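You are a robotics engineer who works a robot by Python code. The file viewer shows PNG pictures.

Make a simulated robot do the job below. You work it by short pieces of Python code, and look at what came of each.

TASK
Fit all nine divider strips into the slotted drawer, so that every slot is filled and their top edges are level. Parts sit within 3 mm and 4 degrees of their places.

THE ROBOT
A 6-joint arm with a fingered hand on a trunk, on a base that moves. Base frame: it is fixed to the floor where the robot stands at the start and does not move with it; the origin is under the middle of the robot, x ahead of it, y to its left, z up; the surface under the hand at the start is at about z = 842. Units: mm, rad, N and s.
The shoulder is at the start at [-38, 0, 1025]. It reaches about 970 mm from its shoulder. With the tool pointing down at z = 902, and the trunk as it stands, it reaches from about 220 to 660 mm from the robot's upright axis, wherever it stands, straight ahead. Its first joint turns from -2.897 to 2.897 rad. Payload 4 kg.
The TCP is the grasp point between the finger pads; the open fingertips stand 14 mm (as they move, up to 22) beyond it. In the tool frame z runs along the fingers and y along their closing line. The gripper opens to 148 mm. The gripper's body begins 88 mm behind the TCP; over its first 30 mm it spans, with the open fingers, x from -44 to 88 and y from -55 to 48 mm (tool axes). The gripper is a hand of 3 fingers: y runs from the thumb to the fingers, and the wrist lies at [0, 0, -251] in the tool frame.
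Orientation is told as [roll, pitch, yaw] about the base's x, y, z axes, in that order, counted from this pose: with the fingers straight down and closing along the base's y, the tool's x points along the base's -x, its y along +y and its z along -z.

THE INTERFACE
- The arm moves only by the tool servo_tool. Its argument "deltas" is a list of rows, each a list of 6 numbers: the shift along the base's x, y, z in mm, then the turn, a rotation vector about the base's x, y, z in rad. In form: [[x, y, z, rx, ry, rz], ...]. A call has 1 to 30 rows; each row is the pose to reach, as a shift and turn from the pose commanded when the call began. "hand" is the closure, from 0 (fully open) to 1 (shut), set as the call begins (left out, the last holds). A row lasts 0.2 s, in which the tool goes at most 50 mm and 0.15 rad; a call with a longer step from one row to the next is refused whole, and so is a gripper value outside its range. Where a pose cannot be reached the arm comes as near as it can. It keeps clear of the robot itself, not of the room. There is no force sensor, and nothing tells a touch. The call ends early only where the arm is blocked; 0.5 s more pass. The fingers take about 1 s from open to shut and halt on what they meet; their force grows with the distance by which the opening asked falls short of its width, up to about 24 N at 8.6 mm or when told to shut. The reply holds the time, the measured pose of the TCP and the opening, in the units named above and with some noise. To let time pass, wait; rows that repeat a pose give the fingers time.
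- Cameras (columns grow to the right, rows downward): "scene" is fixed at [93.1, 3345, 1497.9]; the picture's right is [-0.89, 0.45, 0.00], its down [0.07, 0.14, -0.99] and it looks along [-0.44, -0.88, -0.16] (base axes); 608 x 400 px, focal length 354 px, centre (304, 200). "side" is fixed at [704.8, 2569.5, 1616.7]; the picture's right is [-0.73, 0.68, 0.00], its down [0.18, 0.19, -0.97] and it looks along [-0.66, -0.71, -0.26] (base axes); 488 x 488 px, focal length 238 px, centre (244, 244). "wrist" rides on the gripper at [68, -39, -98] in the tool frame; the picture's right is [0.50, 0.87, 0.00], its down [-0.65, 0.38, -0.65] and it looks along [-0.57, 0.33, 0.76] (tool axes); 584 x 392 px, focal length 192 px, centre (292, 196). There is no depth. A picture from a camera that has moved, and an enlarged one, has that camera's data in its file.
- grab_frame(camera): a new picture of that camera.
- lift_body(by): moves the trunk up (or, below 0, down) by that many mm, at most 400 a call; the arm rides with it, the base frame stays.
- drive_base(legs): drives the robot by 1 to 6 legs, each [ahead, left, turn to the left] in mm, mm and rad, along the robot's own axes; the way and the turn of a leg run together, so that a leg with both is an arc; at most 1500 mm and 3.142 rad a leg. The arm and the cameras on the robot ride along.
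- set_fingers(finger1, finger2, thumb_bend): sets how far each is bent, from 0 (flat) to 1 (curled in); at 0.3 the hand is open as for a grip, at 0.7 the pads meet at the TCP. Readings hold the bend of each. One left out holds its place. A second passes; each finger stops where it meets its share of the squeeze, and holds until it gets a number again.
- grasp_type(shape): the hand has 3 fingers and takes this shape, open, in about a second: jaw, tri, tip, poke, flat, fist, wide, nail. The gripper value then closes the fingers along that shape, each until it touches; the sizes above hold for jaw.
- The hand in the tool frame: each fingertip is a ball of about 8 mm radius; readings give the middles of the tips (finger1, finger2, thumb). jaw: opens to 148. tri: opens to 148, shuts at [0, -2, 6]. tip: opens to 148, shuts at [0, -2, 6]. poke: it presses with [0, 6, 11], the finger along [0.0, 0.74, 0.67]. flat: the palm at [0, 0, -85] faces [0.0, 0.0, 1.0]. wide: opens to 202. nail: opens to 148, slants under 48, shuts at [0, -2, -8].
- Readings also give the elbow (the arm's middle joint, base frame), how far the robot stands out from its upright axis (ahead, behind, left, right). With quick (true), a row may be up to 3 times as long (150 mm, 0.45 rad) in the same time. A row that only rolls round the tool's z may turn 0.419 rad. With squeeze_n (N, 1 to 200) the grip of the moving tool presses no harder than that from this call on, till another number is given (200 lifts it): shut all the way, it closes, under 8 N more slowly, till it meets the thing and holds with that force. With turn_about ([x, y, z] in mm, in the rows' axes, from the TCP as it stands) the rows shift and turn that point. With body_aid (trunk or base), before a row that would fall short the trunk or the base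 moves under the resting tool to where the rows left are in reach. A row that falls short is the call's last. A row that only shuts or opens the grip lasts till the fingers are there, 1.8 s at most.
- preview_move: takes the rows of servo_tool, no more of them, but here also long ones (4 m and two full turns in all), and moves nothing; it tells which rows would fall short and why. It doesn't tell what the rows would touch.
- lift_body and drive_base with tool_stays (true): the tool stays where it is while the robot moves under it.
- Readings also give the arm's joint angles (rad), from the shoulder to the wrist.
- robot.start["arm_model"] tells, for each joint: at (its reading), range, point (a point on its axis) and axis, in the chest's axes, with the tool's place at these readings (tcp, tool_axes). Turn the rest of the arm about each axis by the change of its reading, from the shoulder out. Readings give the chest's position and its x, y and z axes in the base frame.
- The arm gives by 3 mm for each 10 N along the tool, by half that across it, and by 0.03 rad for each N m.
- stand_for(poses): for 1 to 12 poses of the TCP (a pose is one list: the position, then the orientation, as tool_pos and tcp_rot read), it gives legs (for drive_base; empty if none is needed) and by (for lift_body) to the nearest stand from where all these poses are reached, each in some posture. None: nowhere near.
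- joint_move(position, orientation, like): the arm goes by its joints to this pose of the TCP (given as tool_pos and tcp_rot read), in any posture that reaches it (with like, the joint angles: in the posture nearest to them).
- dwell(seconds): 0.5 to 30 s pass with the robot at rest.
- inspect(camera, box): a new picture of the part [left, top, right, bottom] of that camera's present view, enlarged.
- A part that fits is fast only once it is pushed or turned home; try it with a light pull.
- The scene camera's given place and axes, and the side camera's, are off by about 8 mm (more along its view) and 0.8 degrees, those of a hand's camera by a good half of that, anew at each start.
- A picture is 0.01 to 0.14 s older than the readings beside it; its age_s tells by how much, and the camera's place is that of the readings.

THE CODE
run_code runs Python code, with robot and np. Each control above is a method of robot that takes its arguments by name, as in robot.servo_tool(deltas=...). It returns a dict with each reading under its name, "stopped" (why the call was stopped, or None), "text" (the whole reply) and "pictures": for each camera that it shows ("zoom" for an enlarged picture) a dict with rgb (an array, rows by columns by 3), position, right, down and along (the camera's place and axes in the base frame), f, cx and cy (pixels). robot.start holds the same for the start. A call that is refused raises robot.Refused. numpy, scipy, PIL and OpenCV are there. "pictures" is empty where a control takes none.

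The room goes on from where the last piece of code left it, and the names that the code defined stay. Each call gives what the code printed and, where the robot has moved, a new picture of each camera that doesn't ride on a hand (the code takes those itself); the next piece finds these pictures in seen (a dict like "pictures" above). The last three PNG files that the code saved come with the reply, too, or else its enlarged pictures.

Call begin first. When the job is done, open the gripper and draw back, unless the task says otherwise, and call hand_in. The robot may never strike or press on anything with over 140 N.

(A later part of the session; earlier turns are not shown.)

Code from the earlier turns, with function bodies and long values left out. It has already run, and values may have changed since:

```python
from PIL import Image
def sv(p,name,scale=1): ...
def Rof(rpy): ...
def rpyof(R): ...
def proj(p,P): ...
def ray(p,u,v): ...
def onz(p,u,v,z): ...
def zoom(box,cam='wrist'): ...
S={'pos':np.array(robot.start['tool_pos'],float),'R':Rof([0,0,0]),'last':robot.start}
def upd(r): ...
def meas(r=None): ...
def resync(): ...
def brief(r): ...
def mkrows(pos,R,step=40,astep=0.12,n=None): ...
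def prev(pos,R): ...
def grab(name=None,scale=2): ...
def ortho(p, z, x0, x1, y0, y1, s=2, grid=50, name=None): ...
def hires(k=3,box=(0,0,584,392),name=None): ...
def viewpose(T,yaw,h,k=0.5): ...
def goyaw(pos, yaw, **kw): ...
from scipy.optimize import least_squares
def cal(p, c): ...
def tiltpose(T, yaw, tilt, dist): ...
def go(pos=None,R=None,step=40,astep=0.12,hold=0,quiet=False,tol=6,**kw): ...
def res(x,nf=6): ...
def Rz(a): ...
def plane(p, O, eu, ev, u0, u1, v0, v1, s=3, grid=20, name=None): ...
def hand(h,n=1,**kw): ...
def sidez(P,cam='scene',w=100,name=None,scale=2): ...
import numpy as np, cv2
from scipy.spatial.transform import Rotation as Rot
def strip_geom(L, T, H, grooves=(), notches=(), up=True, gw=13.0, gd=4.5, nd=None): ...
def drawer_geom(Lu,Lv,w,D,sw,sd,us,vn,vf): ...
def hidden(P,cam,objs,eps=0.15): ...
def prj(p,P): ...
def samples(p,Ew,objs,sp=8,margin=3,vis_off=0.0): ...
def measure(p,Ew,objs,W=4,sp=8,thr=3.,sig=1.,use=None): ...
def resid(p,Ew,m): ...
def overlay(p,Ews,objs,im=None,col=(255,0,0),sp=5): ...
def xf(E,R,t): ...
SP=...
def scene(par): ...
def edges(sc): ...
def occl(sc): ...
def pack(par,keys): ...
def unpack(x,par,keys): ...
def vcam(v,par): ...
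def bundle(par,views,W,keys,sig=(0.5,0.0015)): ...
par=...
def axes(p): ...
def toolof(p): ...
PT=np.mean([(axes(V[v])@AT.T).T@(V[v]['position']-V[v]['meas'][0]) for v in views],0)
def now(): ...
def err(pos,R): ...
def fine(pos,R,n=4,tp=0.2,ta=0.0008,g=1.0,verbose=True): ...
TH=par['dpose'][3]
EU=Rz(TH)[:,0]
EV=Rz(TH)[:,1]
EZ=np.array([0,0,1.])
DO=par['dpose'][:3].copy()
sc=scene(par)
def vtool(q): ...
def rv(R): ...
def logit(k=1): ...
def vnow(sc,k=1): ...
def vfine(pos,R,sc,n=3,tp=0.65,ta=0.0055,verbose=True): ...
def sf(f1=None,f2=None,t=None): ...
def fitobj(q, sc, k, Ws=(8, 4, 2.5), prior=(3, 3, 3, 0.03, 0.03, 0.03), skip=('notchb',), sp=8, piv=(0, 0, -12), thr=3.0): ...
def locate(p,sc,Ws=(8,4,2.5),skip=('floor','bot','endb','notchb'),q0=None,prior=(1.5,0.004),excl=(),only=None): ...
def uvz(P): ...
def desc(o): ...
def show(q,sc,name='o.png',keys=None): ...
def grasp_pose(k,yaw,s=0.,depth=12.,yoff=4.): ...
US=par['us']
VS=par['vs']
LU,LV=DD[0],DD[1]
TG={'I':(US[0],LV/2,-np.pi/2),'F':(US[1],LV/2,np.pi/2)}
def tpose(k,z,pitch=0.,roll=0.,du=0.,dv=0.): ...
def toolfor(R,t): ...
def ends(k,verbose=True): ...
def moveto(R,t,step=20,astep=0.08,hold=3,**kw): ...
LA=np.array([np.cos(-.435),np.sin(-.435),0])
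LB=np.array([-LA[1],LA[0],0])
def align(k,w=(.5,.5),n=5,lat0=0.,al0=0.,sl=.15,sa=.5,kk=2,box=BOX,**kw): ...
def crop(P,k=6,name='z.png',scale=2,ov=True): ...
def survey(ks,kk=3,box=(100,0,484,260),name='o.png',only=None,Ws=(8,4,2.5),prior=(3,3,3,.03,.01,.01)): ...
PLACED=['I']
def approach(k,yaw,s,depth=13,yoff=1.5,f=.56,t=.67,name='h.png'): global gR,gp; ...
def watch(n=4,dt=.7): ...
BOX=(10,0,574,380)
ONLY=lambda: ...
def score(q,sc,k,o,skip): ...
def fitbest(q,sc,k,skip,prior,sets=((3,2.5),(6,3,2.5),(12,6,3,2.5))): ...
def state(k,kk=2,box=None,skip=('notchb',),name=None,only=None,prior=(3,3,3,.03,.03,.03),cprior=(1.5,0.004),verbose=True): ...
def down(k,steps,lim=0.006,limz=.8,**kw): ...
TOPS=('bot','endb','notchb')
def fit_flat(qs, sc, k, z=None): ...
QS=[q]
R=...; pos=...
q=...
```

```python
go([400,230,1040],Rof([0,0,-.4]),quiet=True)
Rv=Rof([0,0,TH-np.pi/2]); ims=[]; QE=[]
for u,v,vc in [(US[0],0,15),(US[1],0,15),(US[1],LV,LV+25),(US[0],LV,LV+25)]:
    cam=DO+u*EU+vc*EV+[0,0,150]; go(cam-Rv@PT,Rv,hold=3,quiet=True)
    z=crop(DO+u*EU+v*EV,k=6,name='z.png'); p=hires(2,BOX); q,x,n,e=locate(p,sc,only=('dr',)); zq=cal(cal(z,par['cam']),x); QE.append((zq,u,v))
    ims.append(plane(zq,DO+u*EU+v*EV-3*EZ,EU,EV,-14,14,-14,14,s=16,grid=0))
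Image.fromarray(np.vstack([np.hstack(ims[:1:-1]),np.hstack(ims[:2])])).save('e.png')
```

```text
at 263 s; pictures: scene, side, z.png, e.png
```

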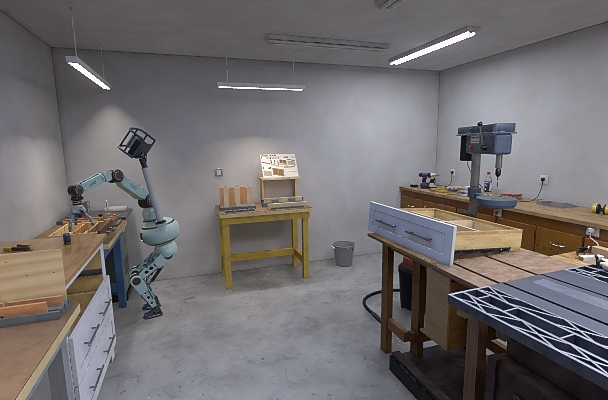

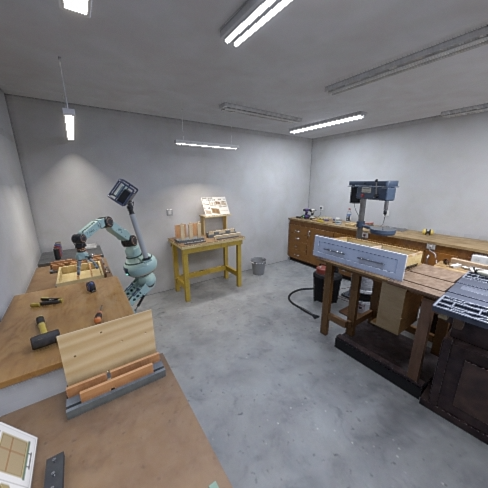

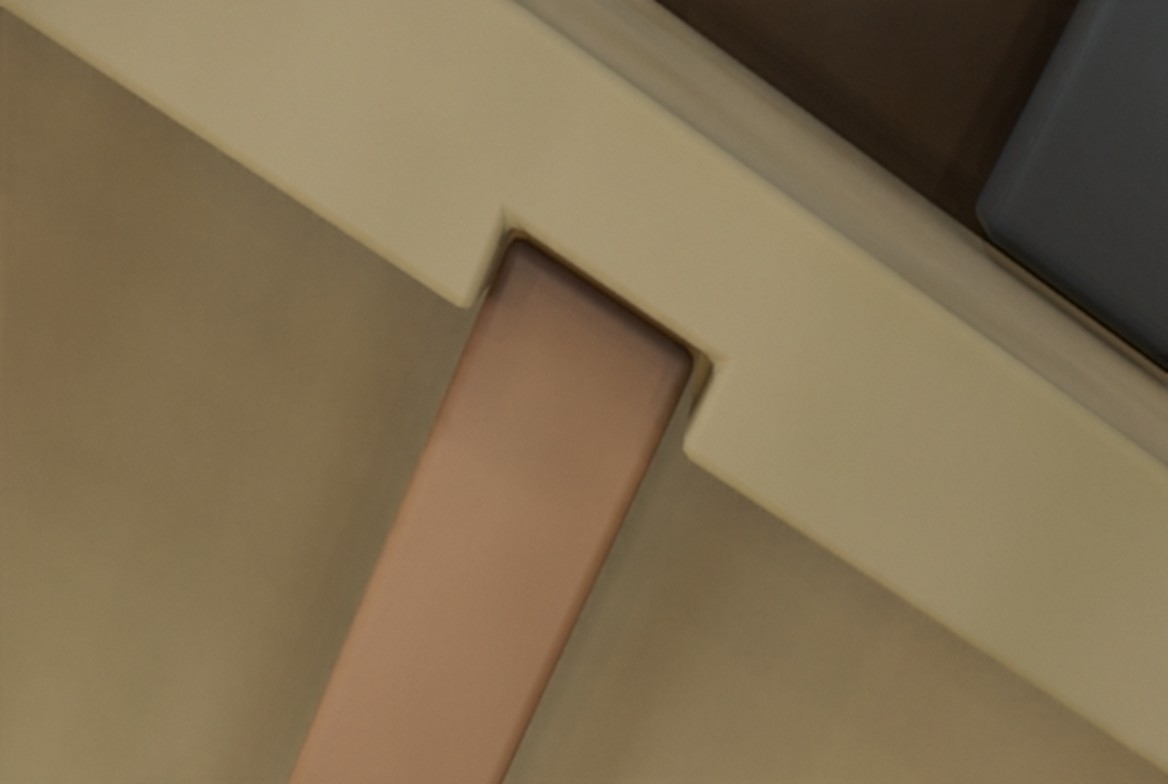

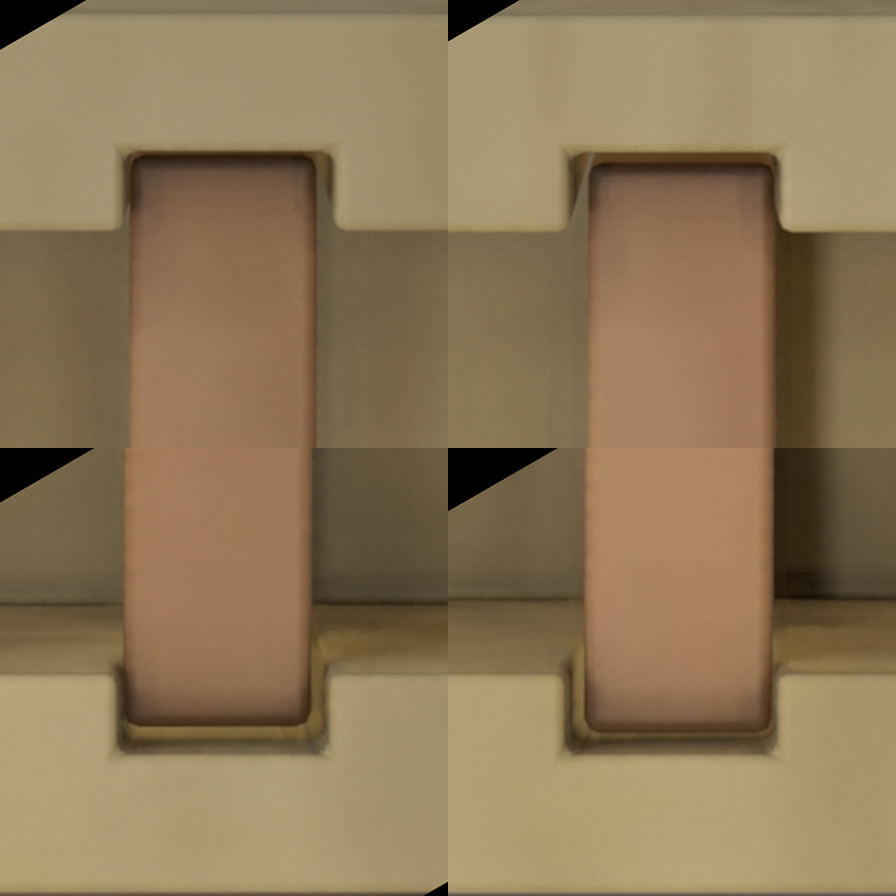

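```python
def upright(k,du=0.,dv=0.,z=-5.6): sc[k]=tpose(k,z,du=du,dv=dv)+sc[k][2:]
upright('I',-.45,-.05); upright('F',.45,-.45)
sf(.45,.45,.62); upd(robot.dwell(seconds=.7)); ty=S['last']['fingertips'][2][1]; print(ty)
def tipat(u,v,z,ty): return DO+u*EU+v*EV+z*EZ-Rv@np.array([0,ty,6])
P1=tipat(US[0]-.5-6-5.3-4,205,-32,ty)
go([P1[0],P1[1],S['pos'][2]],Rv,quiet=True); go(P1+[0,0,45],Rv,hold=2,quiet=True)
def vnow(sc,k=1):
    p=grab() if k==1 else hires(2,BOX)
    q,x,n,e=locate(p,sc,Ws=(12,6,4.5) if k==1 else (8,4,2.5)); return vtool(q)+(q,n,e)
vfine(P1+[0,0,45],Rv,sc,n=2,tp=.75)
go(S['pos']-[0,0,45],step=6,hold=2,quiet=True)
def look(k):
    p=hires(2,BOX); q,x,n,e=locate(p,sc,only=('dr',)); o,_,n,e=fitobj(q,sc,k,skip=TOPS,prior=(.1,3,.02,.03,.0002,.003),Ws=(6,3,2.5)); tp,tR=vtool(q)
    print('tool',uvz(tp).round(2),'thumb',S['last']['fingertips'][2],k,desc(o)); return q
look('I')
for i in range(3):
    go(S['pos']+2*LA if i<2 else S['pos']+LA+LB,step=1,hold=3,quiet=True); q=look('I')
show(q,sc)
```

```text
sf {'finger1': 0.45, 'finger2': 0.45, 'thumb_bend': 0.62} w 67.1 bend [0.41, 0.42, 0.62] tips [[53.4, 30.8, 7.2], [-50.8, 30.0, 6.8], [0.2, -32.0, 11.2]] None
-22.7
 vfine [-1.55  1.06 -0.32] [ 1.2 -3.8 -1.7] 264 0.31
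 vfine [-1.03  0.3  -0.17] [ 1.3 -4.  -1.6] 262 0.29
 vfine [-0.15 -0.16 -1.26] [ 1.1 -4.  -1.5] 266 0.29
tool [ 74.15 204.12 -24.93] thumb [-0.3, -22.7, 5.6] I uvz [ 67.35 199.73  -6.19] roll 5.6 pitch 0.0 yaw -1569.9 mrad
tool [ 75.68 203.68 -24.67] thumb [-0.3, -22.7, 5.6] I uvz [ 67.4  199.7   -6.13] roll 6.0 pitch 0.0 yaw -1570.8 mrad
tool [ 77.53 203.11 -24.51] thumb [-0.3, -22.7, 5.6] I uvz [ 68.66 199.68  -6.96] roll -11.1 pitch -10.1 yaw -1573.3 mrad
tool [ 78.03 203.71 -24.  ] thumb [0.1, -21.9, 7.9] I uvz [ 68.65 199.86  -7.15] roll 1.7 pitch -11.6 yaw -1573.4 mrad
at 275 s; pictures: scene, side, o.png
```

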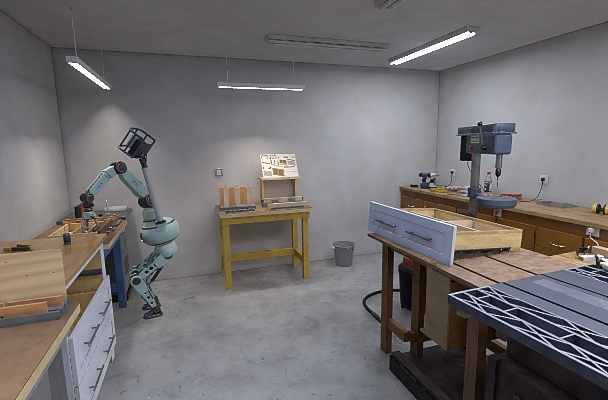

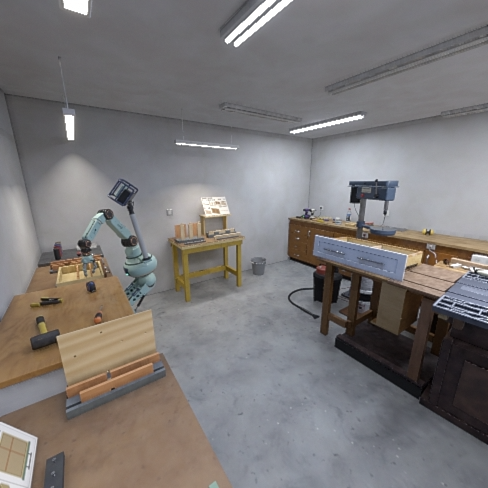

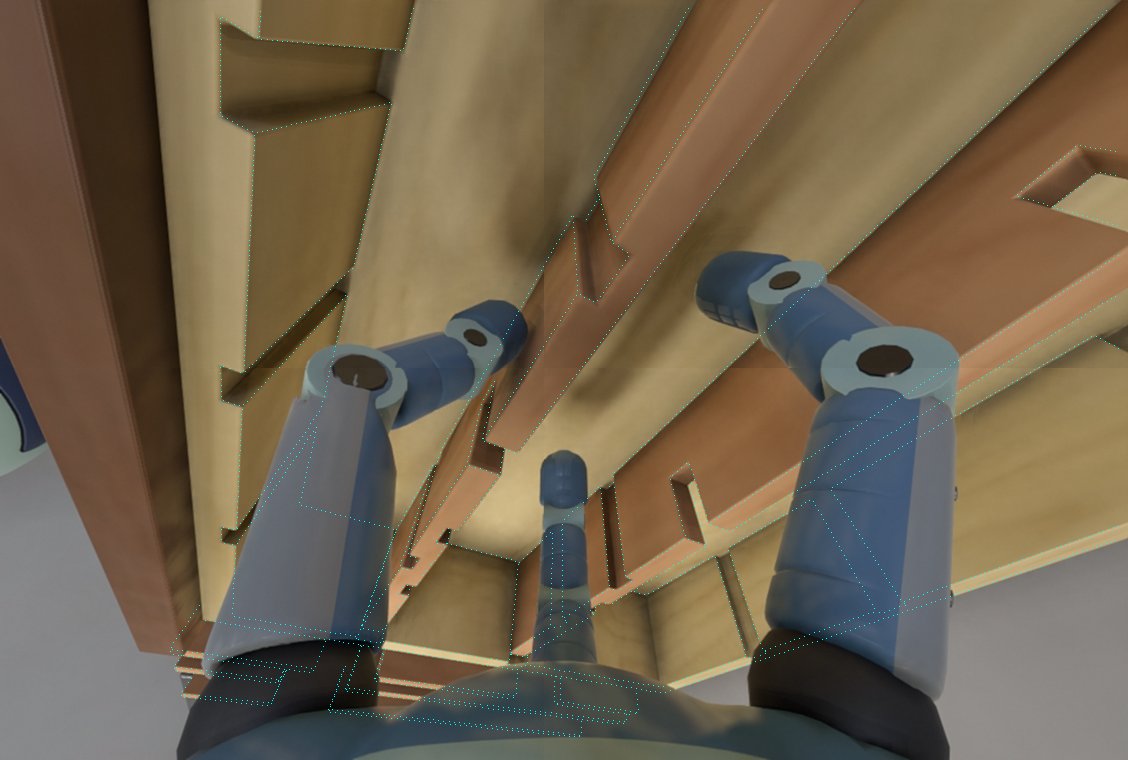

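```python
go(S['pos']-6*EU,step=2,quiet=True); go(S['pos']+[0,0,75],step=15,quiet=True)
hand(0.0,4)
def endshots(lst,Rv=Rv,name='e.png',off=None):
    ims=[]
    for u,v,vc in lst:
        cam=DO+u*EU+vc*EV+[0,0,150]; go(cam-Rv@PT,Rv,hold=3,quiet=True)
        z=crop(DO+u*EU+v*EV,k=6,name='z.png'); p=hires(2,BOX); q,x,n,e=locate(p,sc,only=('dr',)); zq=cal(cal(z,par['cam']),x)
        ims.append(plane(zq,DO+u*EU+v*EV-3*EZ,EU,EV,-14,14,-14,14,s=16,grid=0))
    Image.fromarray(np.hstack(ims)).save(name)
endshots([(US[0],LV,LV+25),(US[0],0,15)])
```

```text
hand 0.0 w 145.7 bend [0.3, 0.3, 0.31] tips [[71.3, 41.1, 5.1], [-71.5, 40.8, 5.8], [0.3, -81.8, 4.3]] pos [380.5, 262.7, 945.8] [-0.001, -0.002, -1.705] None
at 283 s; pictures: scene, side, z.png, e.png
```

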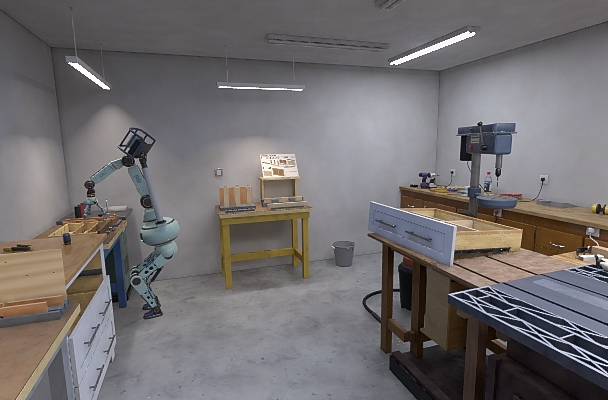

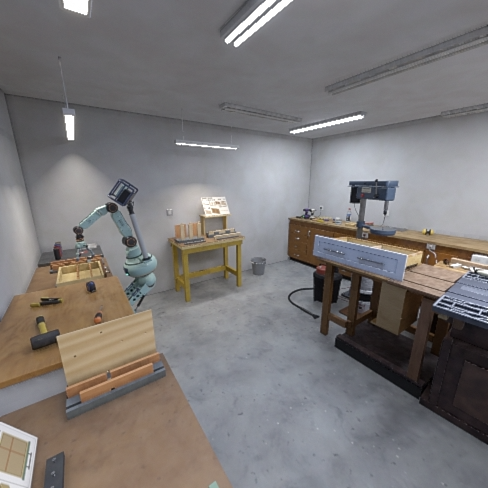

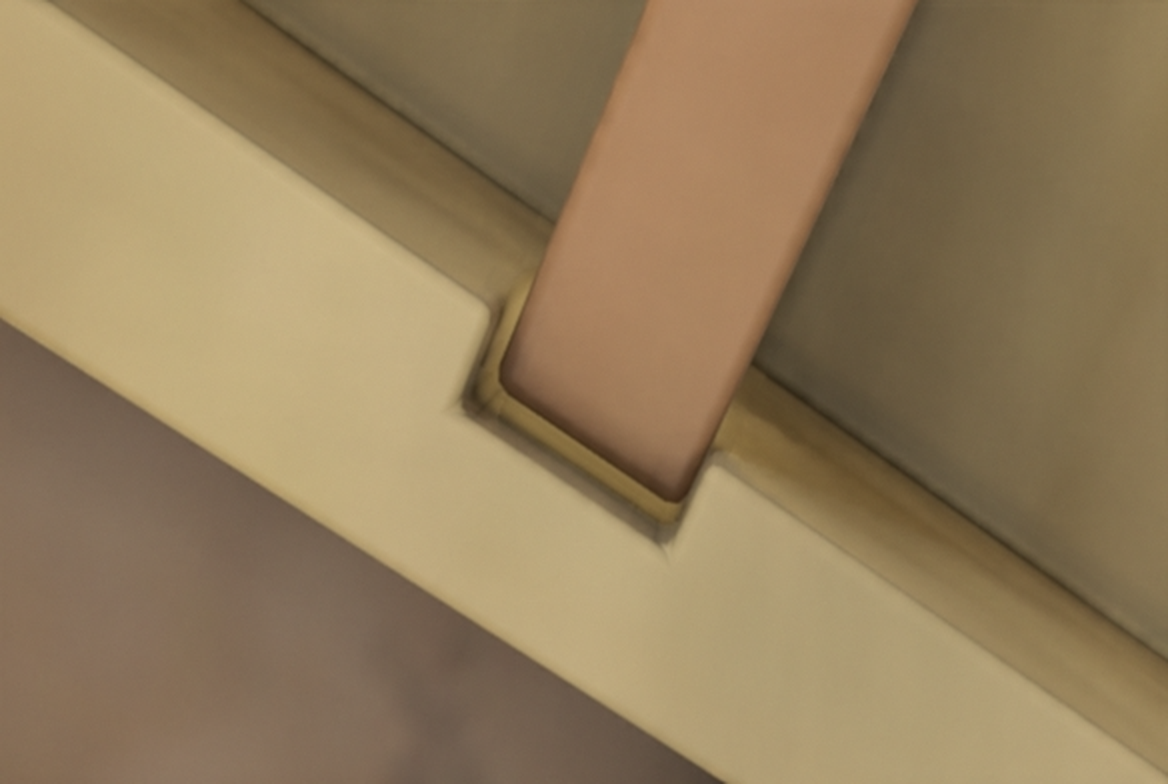

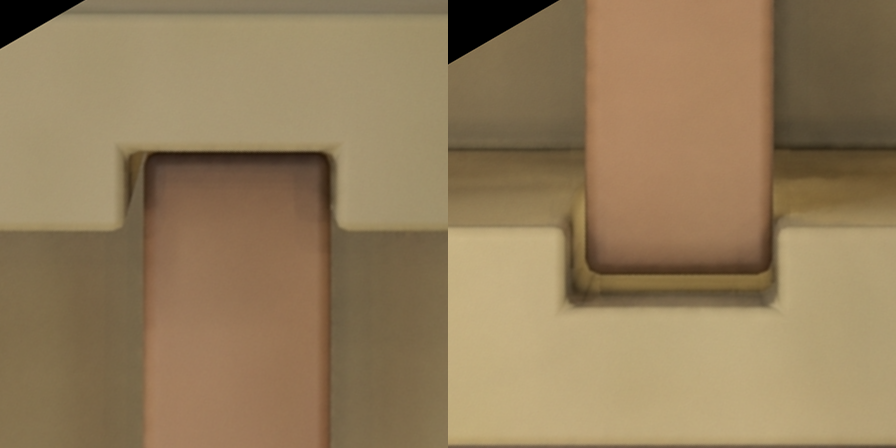

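```python
upright('I',.45,.1)
def groups(E):
    d=E[:,1]-E[:,0]; d=d/np.linalg.norm(d,axis=1)[:,None]; d=d*np.sign(d[np.arange(len(d)),abs(d).argmax(1)])[:,None]
    foot=E[:,0]-(E[:,0]*d).sum(1)[:,None]*d
    _,g=np.unique(np.c_[d.round(3),foot.round(1)]+0.,axis=0,return_inverse=True); return g.ravel()
def decor(r,g,sb,sp_=.3):
    # shared offset per edge counts about as one measurement (sb: its spread in px)
    w=1/(1+(r/1.5)**2); n=np.bincount(g,w); mean=np.bincount(g,r*w)/np.maximum(n,1e-9)
    al=1-1/np.sqrt(1+n[g]*(sb/sp_)**2); return r-al*mean[g]
def fitobj(q,sc,k,Ws=(8,4,2.5),prior=(3,3,3,.03,.03,.03),skip=('notchb',),sp=8,piv=(0,0,-12),thr=3.,bias=.15):
    R,t,E,tg,Bx=sc[k]; use=[a not in skip for a in tg]; x=np.zeros(6); piv=np.array(piv,float); prior=np.array(prior); G=groups(E)
    def pose(x):
        R2=R@Rot.from_rotvec(x[3:]).as_matrix(); return R2,t+R@(piv+x[:3])-R2@piv
    for it,W in enumerate(list(Ws)+[Ws[-1]]):
        s2=dict(sc); s2[k]=pose(x)+(E,tg,Bx); Ew=xf(E,*pose(x))
        m=measure(q,Ew,occl(s2),W=max(W*q['f']/576,2.),sp=sp,use=use,thr=thr)
        if m is None or len(m['I'])<8: return sc[k],x,0,9.
        g=G[m['I']]; sb=bias*q['f']/np.linalg.norm(Ew[m['I'],0]+m['T'][:,None]*(Ew[m['I'],1]-Ew[m['I'],0])-q['position'],axis=1)*np.where(m['g']<8,2,1)
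        f=(lambda r:decor(r,g,sb)) if it>=len(Ws)-1 else (lambda r:r)
        s=least_squares(lambda x:np.r_[f(resid(q,xf(E,*pose(x)),m)),x/prior*.3],x,loss='cauchy',f_scale=max(.4,W/5),x_scale=[1,1,1,.005,.005,.005]); x=s.x
    return pose(x)+(E,tg,Bx),x,len(m['I']),np.median(abs(resid(q,xf(E,*pose(x)),m)))
SH=59.75
for k,L in dict(A=89.6,B=119.6,C=89.6,D=69.6,G=69.6,E=287.6,H=287.6,F=407.6,I=407.6).items():
    sc[k]=sc[k][:2]+strip_geom(L,11.73,SH,SP[k][3],SP[k][4],SP[k][5],13.2,4.85,30.6)
go([S['pos'][0],S['pos'][1],1020],quiet=True)
approach('H',TH,s=-22,depth=12,name=None)
sf(.60,.60,.69); sf(.62,.62,.705); watch(3)
state('H',skip=TOPS,name='o.png');
```

```text
sf {'finger1': 0.56, 'finger2': 0.56, 'thumb_bend': 0.67} w 33.9 bend [0.52, 0.51, 0.67] tips [[34.2, 20.1, 8.3], [-36.9, 20.8, 8.7], [0.3, -15.0, 7.2]] None
before uvz [ 224.96 -260.71   -8.26] roll -23.1 pitch 0.0 yaw 0.0 mrad cam 345 0.21
now    uvz [ 225.34 -260.91   -8.28] roll -5.5 pitch -0.1 yaw 0.1 mrad 136 0.1
 vfine [ 0.09  1.75 -1.2 ] [ 5.5  1.9 -0.8] 225 0.2
 vfine [-0.47  0.69 -0.17] [-2.4  5.5 -0.9] 218 0.22
 vfine [-0.44  0.03 -0.64] [-1.5  5.9 -0.3] 222 0.21
 vfine [-0.75 -0.4   0.17] [-5.1 -1.8 -0.4] 220 0.21
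 vfine [-0.84 -0.88 -0.35] [-5.6 -1.9 -0.3] 216 0.21
[[29.4, 16.9, 6.4], [-30.3, 17.0, 5.3], [-0.4, -14.1, 6.0]]
sf {'finger1': 0.6, 'finger2': 0.6, 'thumb_bend': 0.69} w 17.2 bend [0.61, 0.61, 0.69] tips [[21.4, 13.0, 5.8], [-20.6, 12.3, 4.8], [-0.3, -10.3, 5.6]] None
sf {'finger1': 0.62, 'finger2': 0.62, 'thumb_bend': 0.705} w 16.7 bend [0.61, 0.62, 0.69] tips [[20.2, 13.2, 4.7], [-19.9, 12.9, 5.0], [-0.1, -10.1, 7.2]] None
    15.8 [0.61, 0.61, 0.7] [[19.7, 12.5, 5.4], [-20.1, 11.9, 5.7], [0.9, -9.3, 6.8]]
    15.2 [0.61, 0.62, 0.69] [[20.4, 13.0, 5.6], [-20.3, 12.4, 6.6], [-0.2, -9.8, 6.6]]
    15.2 [0.61, 0.62, 0.69] [[20.4, 13.0, 5.6], [-20.3, 12.4, 6.6], [-0.2, -9.8, 6.6]]
H uvz [ 224.67 -259.66   -7.4 ] roll -20.3 pitch 2.5 yaw 0.2 mrad | n 164 184 0.21 cam n 323 0.29
   in hand [-20.49   2.02  -6.65] change [0.45 0.15 2.12] [-15.4   1.6  -1.3]
at 299 s; pictures: scene, side, o.png
```

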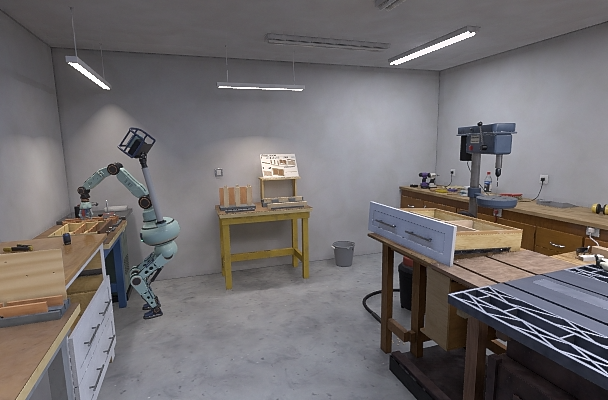

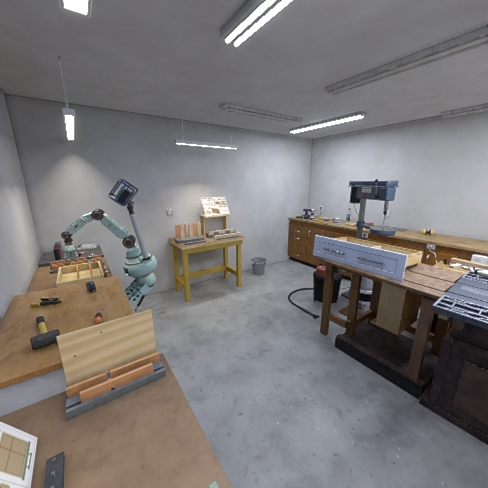

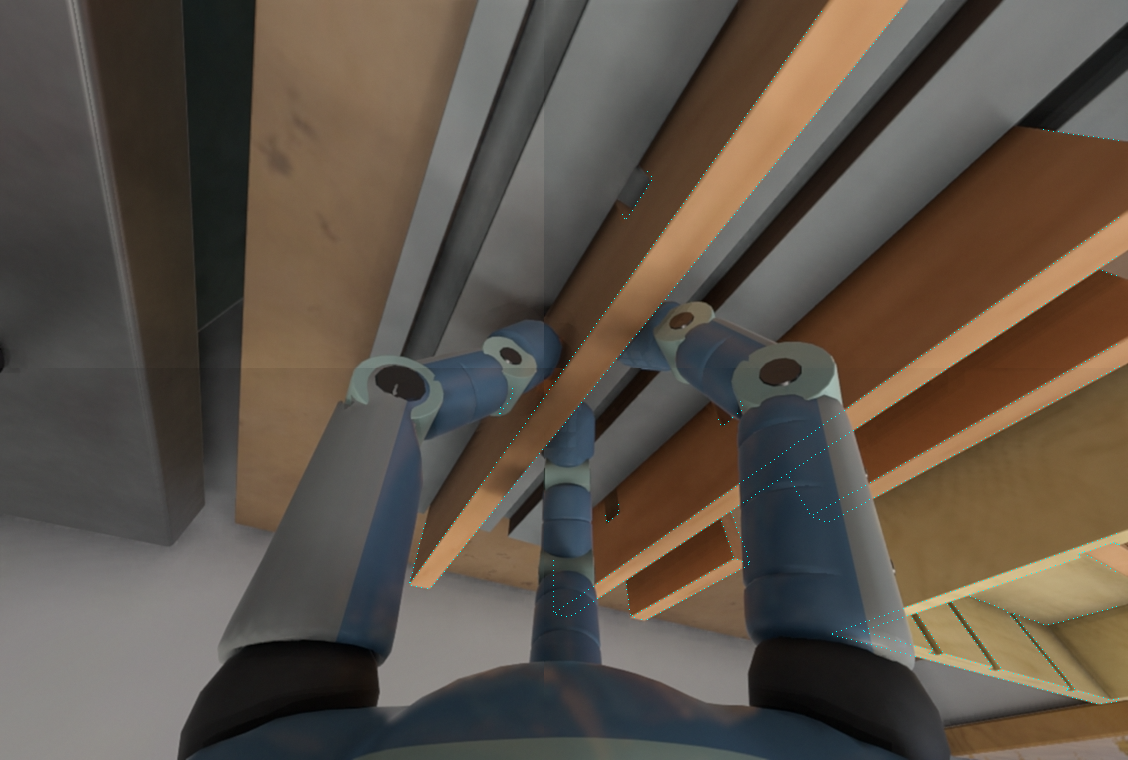

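```python
n1,n2=US[0]-LU/2,US[1]-LU/2; print(n1,n2)
sc['H']=sc['H'][:2]+strip_geom(287.6,11.73,SH,[],[n1,n2],False,13.2,4.85,30.6)
sc['E']=sc['E'][:2]+strip_geom(287.6,11.73,SH,[],[-n2,-n1],False,13.2,4.85,30.6)
TG['H']=(LU/2+.45,VS[3],0.); TG['E']=(LU/2+.45,VS[1],np.pi)
go(S['pos']-1.*EV,hold=1,quiet=True)
go(S['pos']+[0,0,8],step=2,hold=2,quiet=True); go(S['pos']+[0,0,30],step=4,hold=3); print(S['last']['fingertips'])
state('H',prior=(3,3,3,.05,.08,.03),name='o.png');
```

```text
-71.8801393637688 21.924471324813823
t 302.8 pos [446.6, -218.0, 920.5] rot [0.007, 0.002, -0.137] w 15.3 stop None
[[20.2, 12.2, 5.0], [-20.3, 12.4, 6.6], [-0.2, -9.8, 6.6]]
H uvz [ 225.06 -261.75   29.97] roll -5.1 pitch 28.4 yaw 8.2 mrad | n 221 226 0.25 cam n 370 0.26
   in hand [-21.03   1.79  -6.43] change [ 0.24 -0.05 -0.22] [14.7 25.3  8.2]
at 303 s; pictures: scene, side, o.png
```

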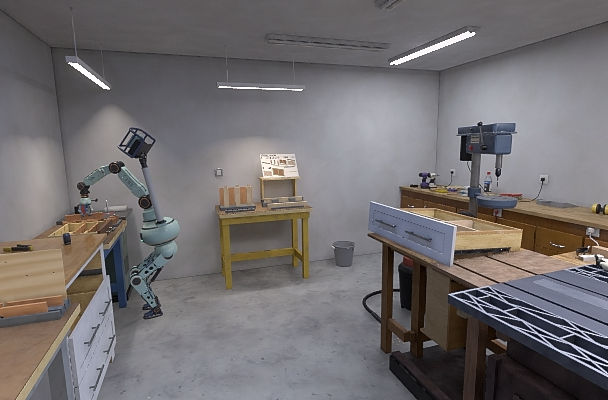

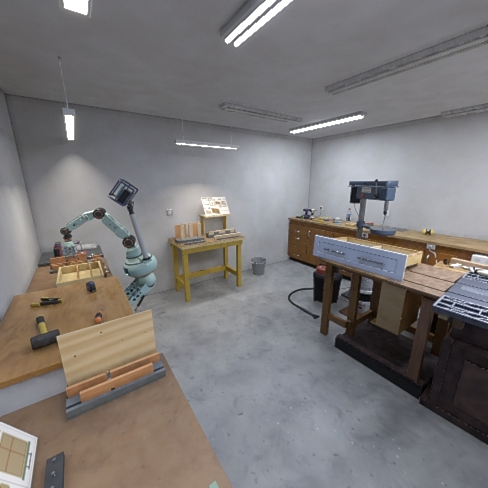

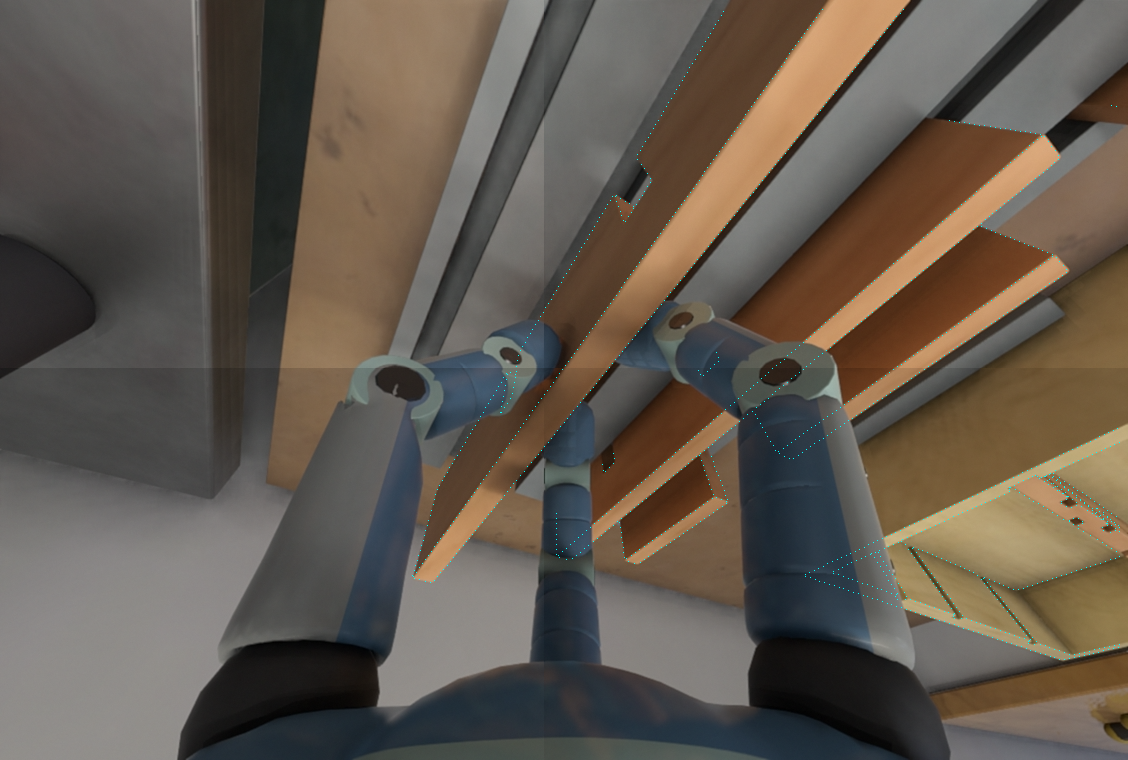

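```python
go(S['pos']+[0,0,90],step=12,quiet=True)
R,t=tpose('H',115,pitch=.005); tp,tR=toolfor(R,t); print(tp,rpyof(tR))
go(tp,tR,step=20,astep=.07,hold=3)
state('H',only=ONLY()); ends('H')
moveto(*tpose('H',75,pitch=.005),step=8)
state('H',only=ONLY()); ends('H')
state('H',only=ONLY(),kk=3,box=(100,0,484,330),name='o.png'); ends('H');
```

```text
[ 441.59144053  363.15750129 1003.97861638] [ 0.01072112 -0.01938817 -0.14422057]
t 311.3 pos [442.7, 363.8, 1006.5] rot [0.014, -0.019, -0.146] w 14.8 stop None
H uvz [141.37 314.08 115.65] roll 8.5 pitch 19.1 yaw 0.8 mrad | n 215 228 0.22 cam n 381 0.19
   in hand [-21.25   2.03  -5.19] change [ 0.11  0.35 -1.23] [ 8.7 11.8  1.8]
   end + bottom (along,lat,z) [-0.18  0.19 53.16] top [  0.96  -0.32 112.9 ]
   end - bottom (along,lat,z) [-0.13 -0.05 58.66] top [  1.01  -0.56 118.39]
H uvz [141.09 313.4   73.53] roll 3.9 pitch 2.6 yaw 0.2 mrad | n 214 234 0.18 cam n 450 0.26
   in hand [-21.26   2.09  -5.16] change [ 0.01  0.06 -0.02] [ 0.1 -0.5 -0.3]
   end + bottom (along,lat,z) [ 0.54 -0.85 13.41] top [ 0.7  -1.09 73.15]
   end - bottom (along,lat,z) [ 0.54 -0.92 14.16] top [ 0.7  -1.16 73.91]
H uvz [141.04 313.24  73.84] roll 6.7 pitch 3.9 yaw 1.0 mrad | n 333 335 0.18 cam n 508 0.26
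   in hand [-21.28   1.87  -5.48] change [-0.02 -0.19  0.31] [2.7 2.1 0.8]
   end + bottom (along,lat,z) [ 0.42 -0.73 13.53] top [ 0.66 -1.14 73.28]
   end - bottom (along,lat,z) [ 0.43 -1.03 14.65] top [ 0.66 -1.43 74.4 ]
at 313 s; pictures: scene, side, o.png
```

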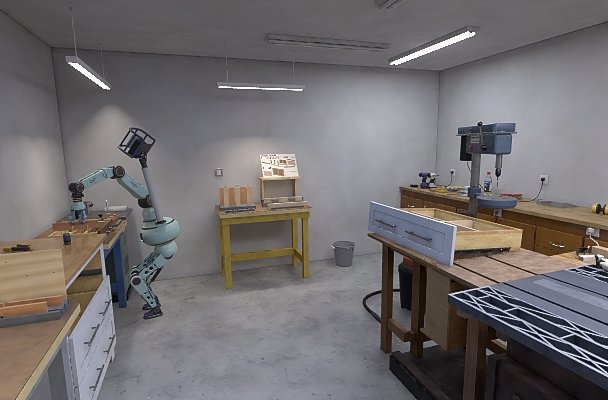

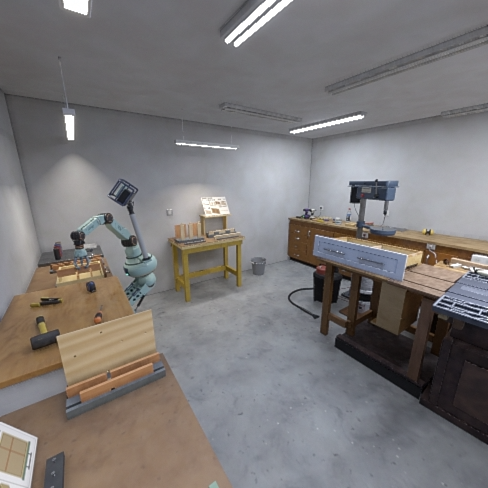

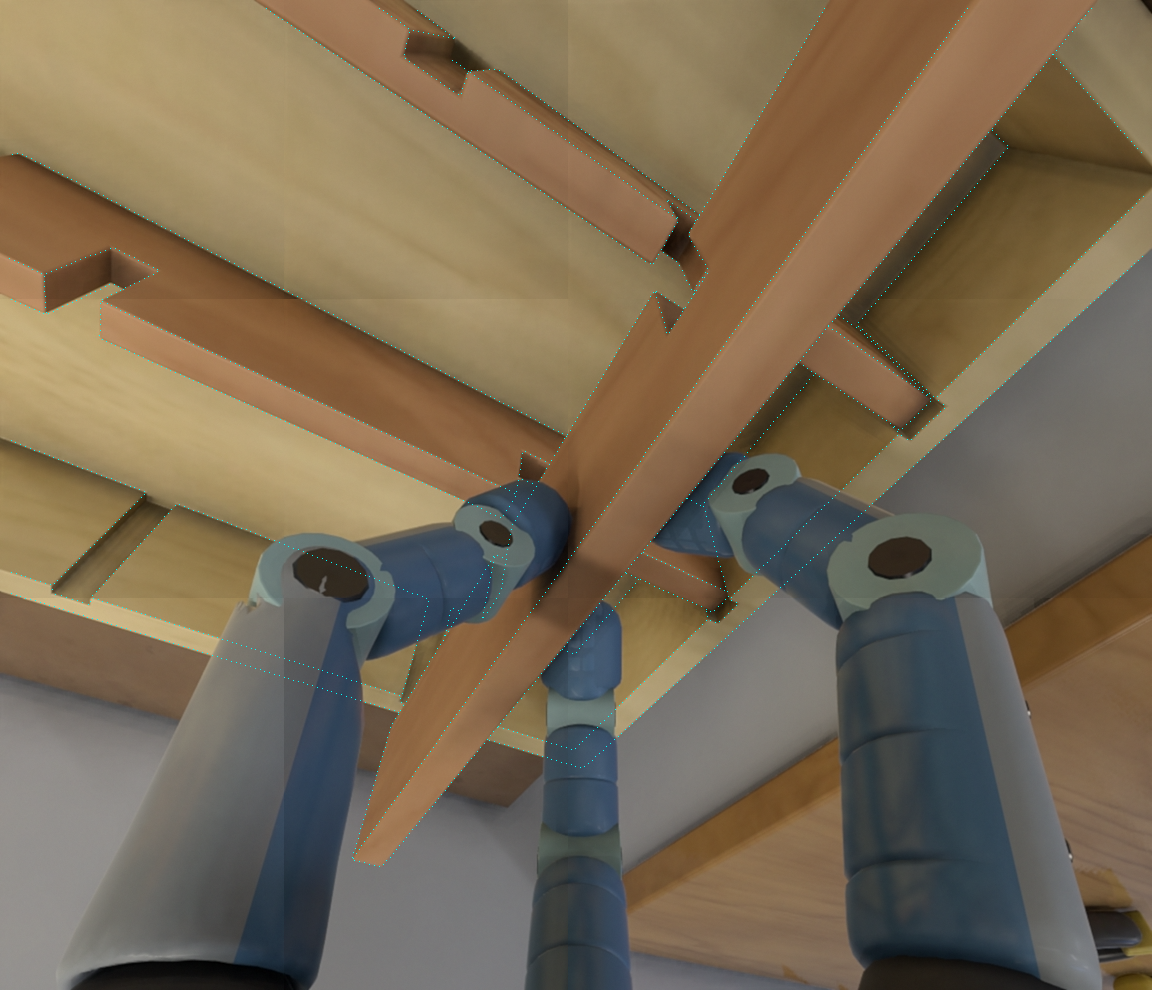

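```python
go(S['pos']-[0,0,11],step=4,hold=3,quiet=True)
align('H',only=ONLY(),box=BOX,sl=.15,sa=.3,al0=-.1)
ok=down('H',[2,3],only=ONLY(),limz=1.2)
show(S['q'],sc)
```

```text
align + [ 0.59 -0.93  3.26] - [ 0.59 -0.97  3.93] step (-1, 1)
  align + [-0.03  0.37  2.82] - [-0.03  0.33  3.49] step (0, 0)
down 2 + [0.12 0.06 0.71] - [ 0.12 -0.06  0.62] toplat 0.25 0.13 inhand [-0.    0.03  0.02] [-0.4 -0.3 -0.1] (214, 244, 468, np.float64(0.25))
down 3 + [-0.27  0.4  -1.68] - [-0.27  0.24 -1.53] toplat 0.57 0.41 inhand [-0.   -0.02 -0.04] [0.4 0.6 0.3] (215, 242, 481, np.float64(0.24))
at 317 s; pictures: scene, side, o.png
```

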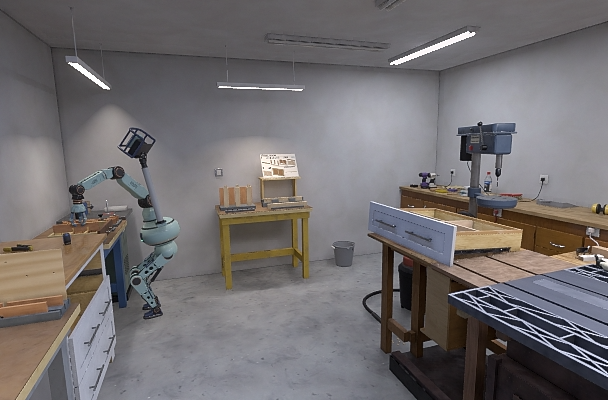

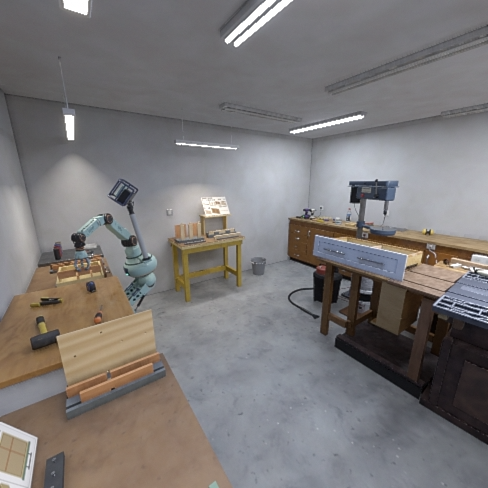

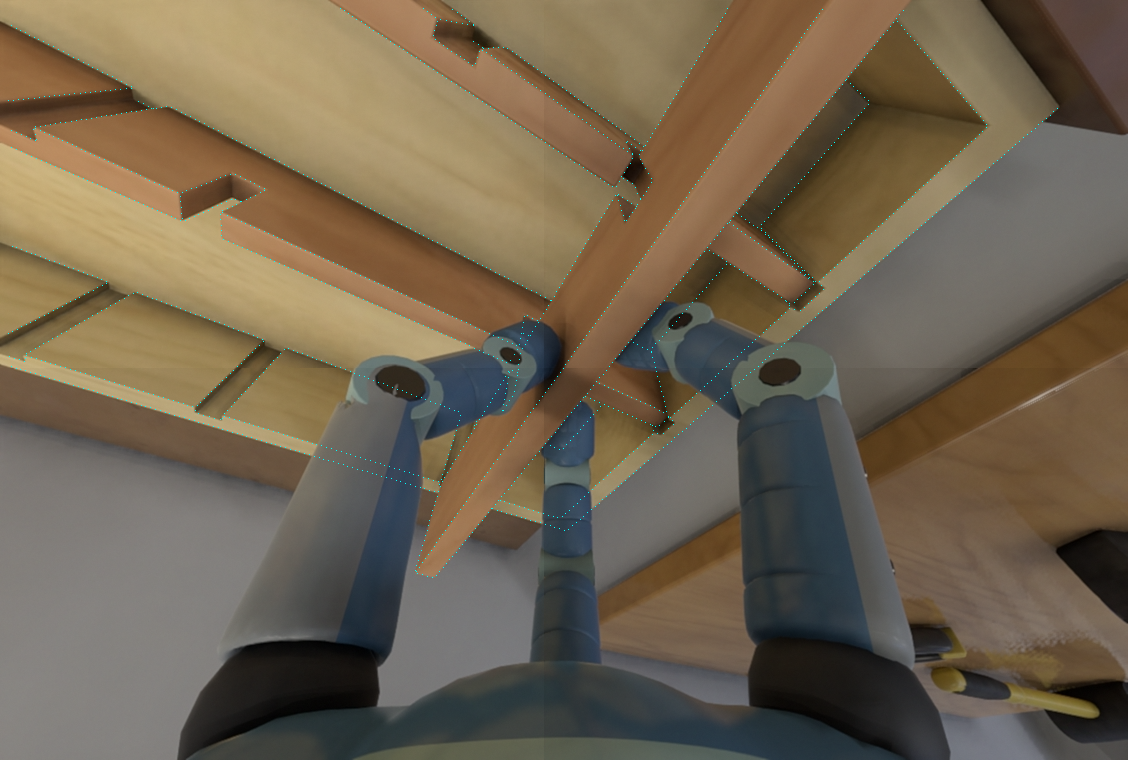

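```python
ok=down('H',[6,12,13],only=ONLY(),limz=1.2)
if ok:
    align('H',only=ONLY(),box=BOX,sl=.2,sa=.2,al0=0,lat0=0.,n=3)
    ok=down('H',[2,2,2],only=ONLY(),limz=1.2)
show(S['q'],sc)
```

```text
down 6 + [-0.51 -0.09 -8.29] - [-0.51  0.17 -7.67] toplat -0.02 0.23 inhand [-0.04 -0.05  0.03] [ 1.7  1.6 -1.3] (213, 240, 487, np.float64(0.22))
down 12 + [ -0.55   0.52 -20.  ] - [ -0.55   0.11 -18.77] toplat 0.44 0.03 inhand [-0.07 -0.16 -0.37] [2.4 2.2 2.1] (217, 228, 497, np.float64(0.22))
down 13 + [ -0.63  -0.19 -32.7 ] - [ -0.63   0.05 -31.3 ] toplat -0.52 -0.28 inhand [-0.04 -0.06  0.08] [ 4.   0.5 -2.1] (206, 225, 490, np.float64(0.23))
  align + [ -0.64  -0.19 -32.71] - [ -0.64   0.07 -31.3 ] step (1, 0)
  align + [  0.7    0.06 -33.33] - [  0.71   0.23 -31.48] step (-1, 0)
  align + [ -0.7    0.24 -33.67] - [ -0.69   0.04 -31.76] step (1, 0)
  align + [  1.    -0.32 -33.28] - [  1.01  -0.49 -30.93] step (-1, 0)
down 2 + [  0.89  -0.12 -36.12] - [  0.9    0.07 -33.64] toplat -0.37 -0.18 inhand [-0.21  0.05  0.18] [-0.7  1.7  0. ] (207, 234, 489, np.float64(0.23))
down 2 + [  1.03  -0.26 -37.74] - [  1.04  -0.48 -34.67] toplat -0.67 -0.88 inhand [ 0.04 -0.01 -0.03] [0.  0.5 0.1] (203, 233, 459, np.float64(0.29))
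down 2 + [  3.82   0.26 -40.46] - [  3.84  -0.26 -37.28] toplat -0.4 -0.92 inhand [-2.54  0.26  0.78] [3.7 0.3 0.7] (205, 244, 454, np.float64(0.29))
at 327 s; pictures: scene, side, o.png
```

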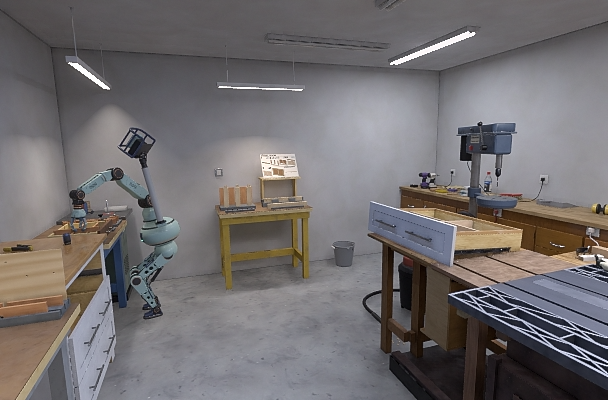

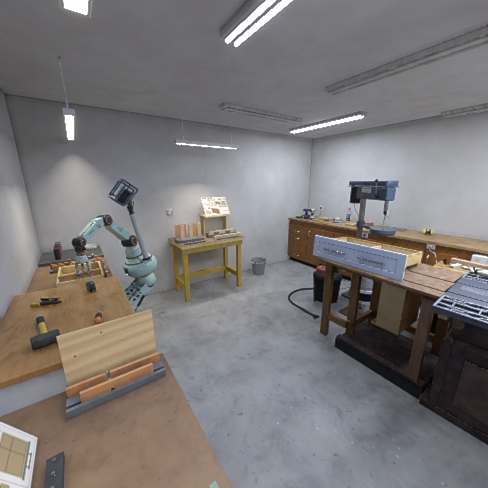

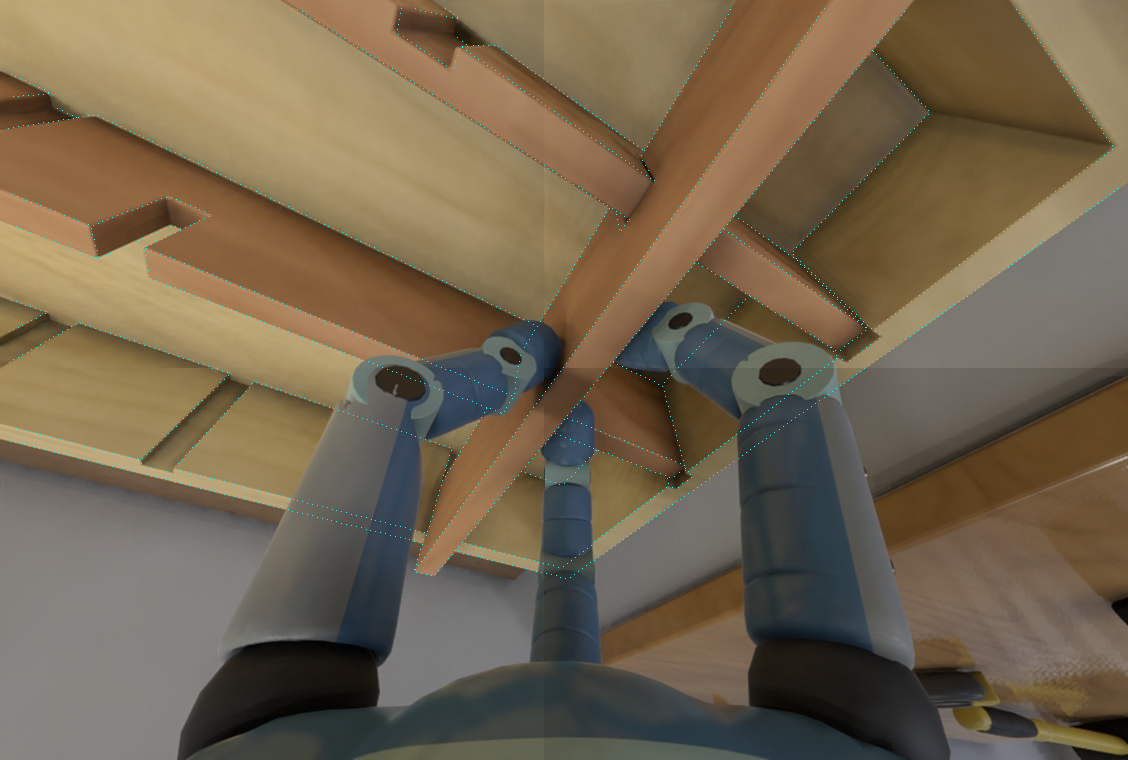

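```python
S['ht']=S['ht']-[-2.54,0.26,0.78]
PR=(.03,1,1,.03,.03,.03)
ok=down('H',[4,8,8,4],only=ONLY(),limz=1.2,prior=PR)
print(S['last']['fingertips'])
show(S['q'],sc)
```

```text
down 4 + [  1.42  -0.05 -42.88] - [  1.42  -0.28 -41.76] toplat -0.74 -0.96 inhand [ 0.08 -0.02  0.01] [-0.1 -6.7 -1.2] (201, 233, 448, np.float64(0.29))
CATCH
[[20.2, 12.2, 5.0], [-20.3, 12.4, 6.6], [-0.2, -9.8, 6.6]]
at 328 s; pictures: scene, side, o.png
```

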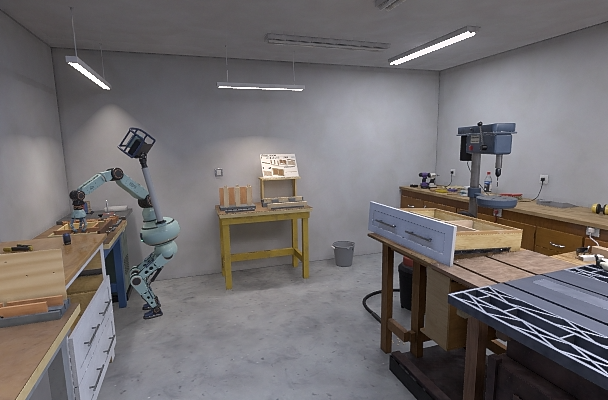

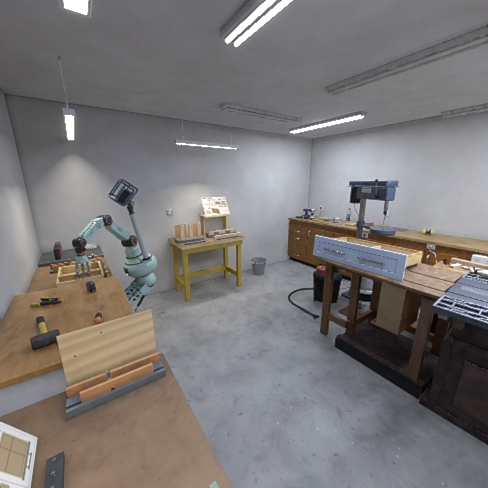

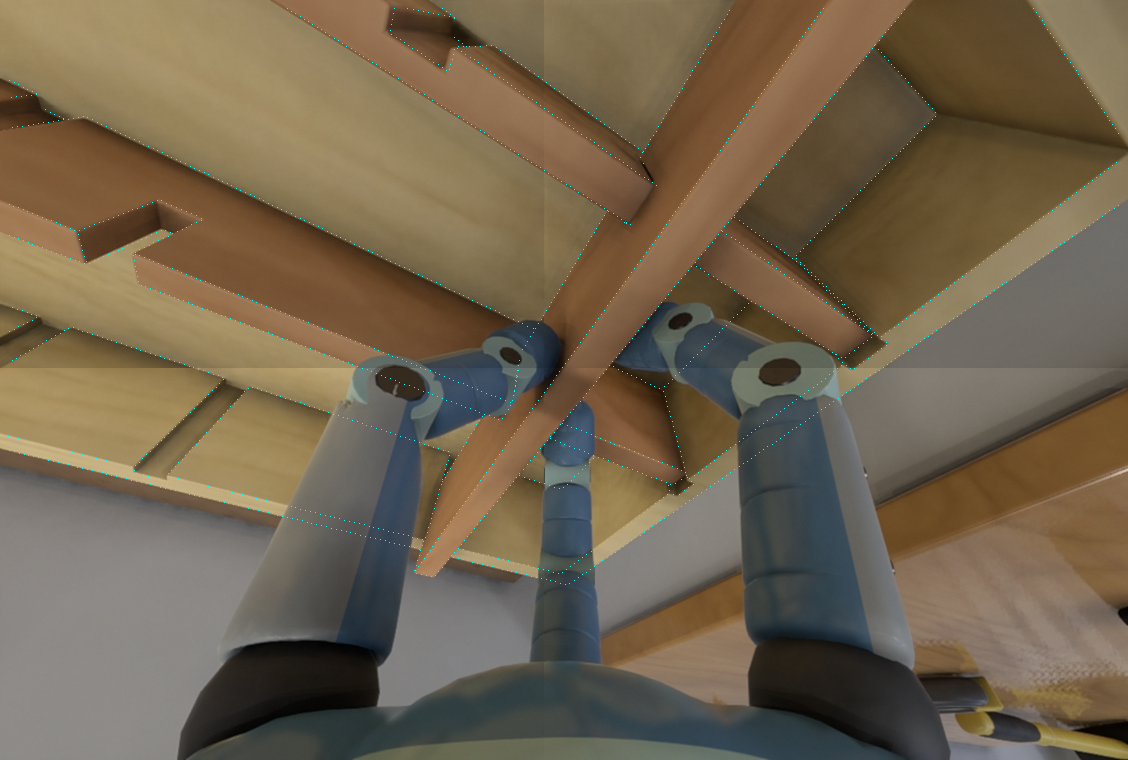

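```python
go(S['pos']-1.*LA,quiet=True,hold=2)
ok=down('H',[7,7,6,3],only=ONLY(),limz=1.5,prior=PR,lim=.012)
print(S['last']['fingertips'])
show(S['q'],sc)
```

```text
down 7 + [  0.07   0.38 -52.82] - [  0.11   0.71 -48.55] toplat -0.11 0.22 inhand [-0.12 -0.31  0.89] [ 0.1 12.5 -0.3] (202, 235, 465, np.float64(0.27))
CATCH
[[20.2, 12.2, 5.0], [-20.3, 12.4, 6.6], [-0.2, -9.8, 6.6]]
at 331 s; pictures: scene, side, o.png
```

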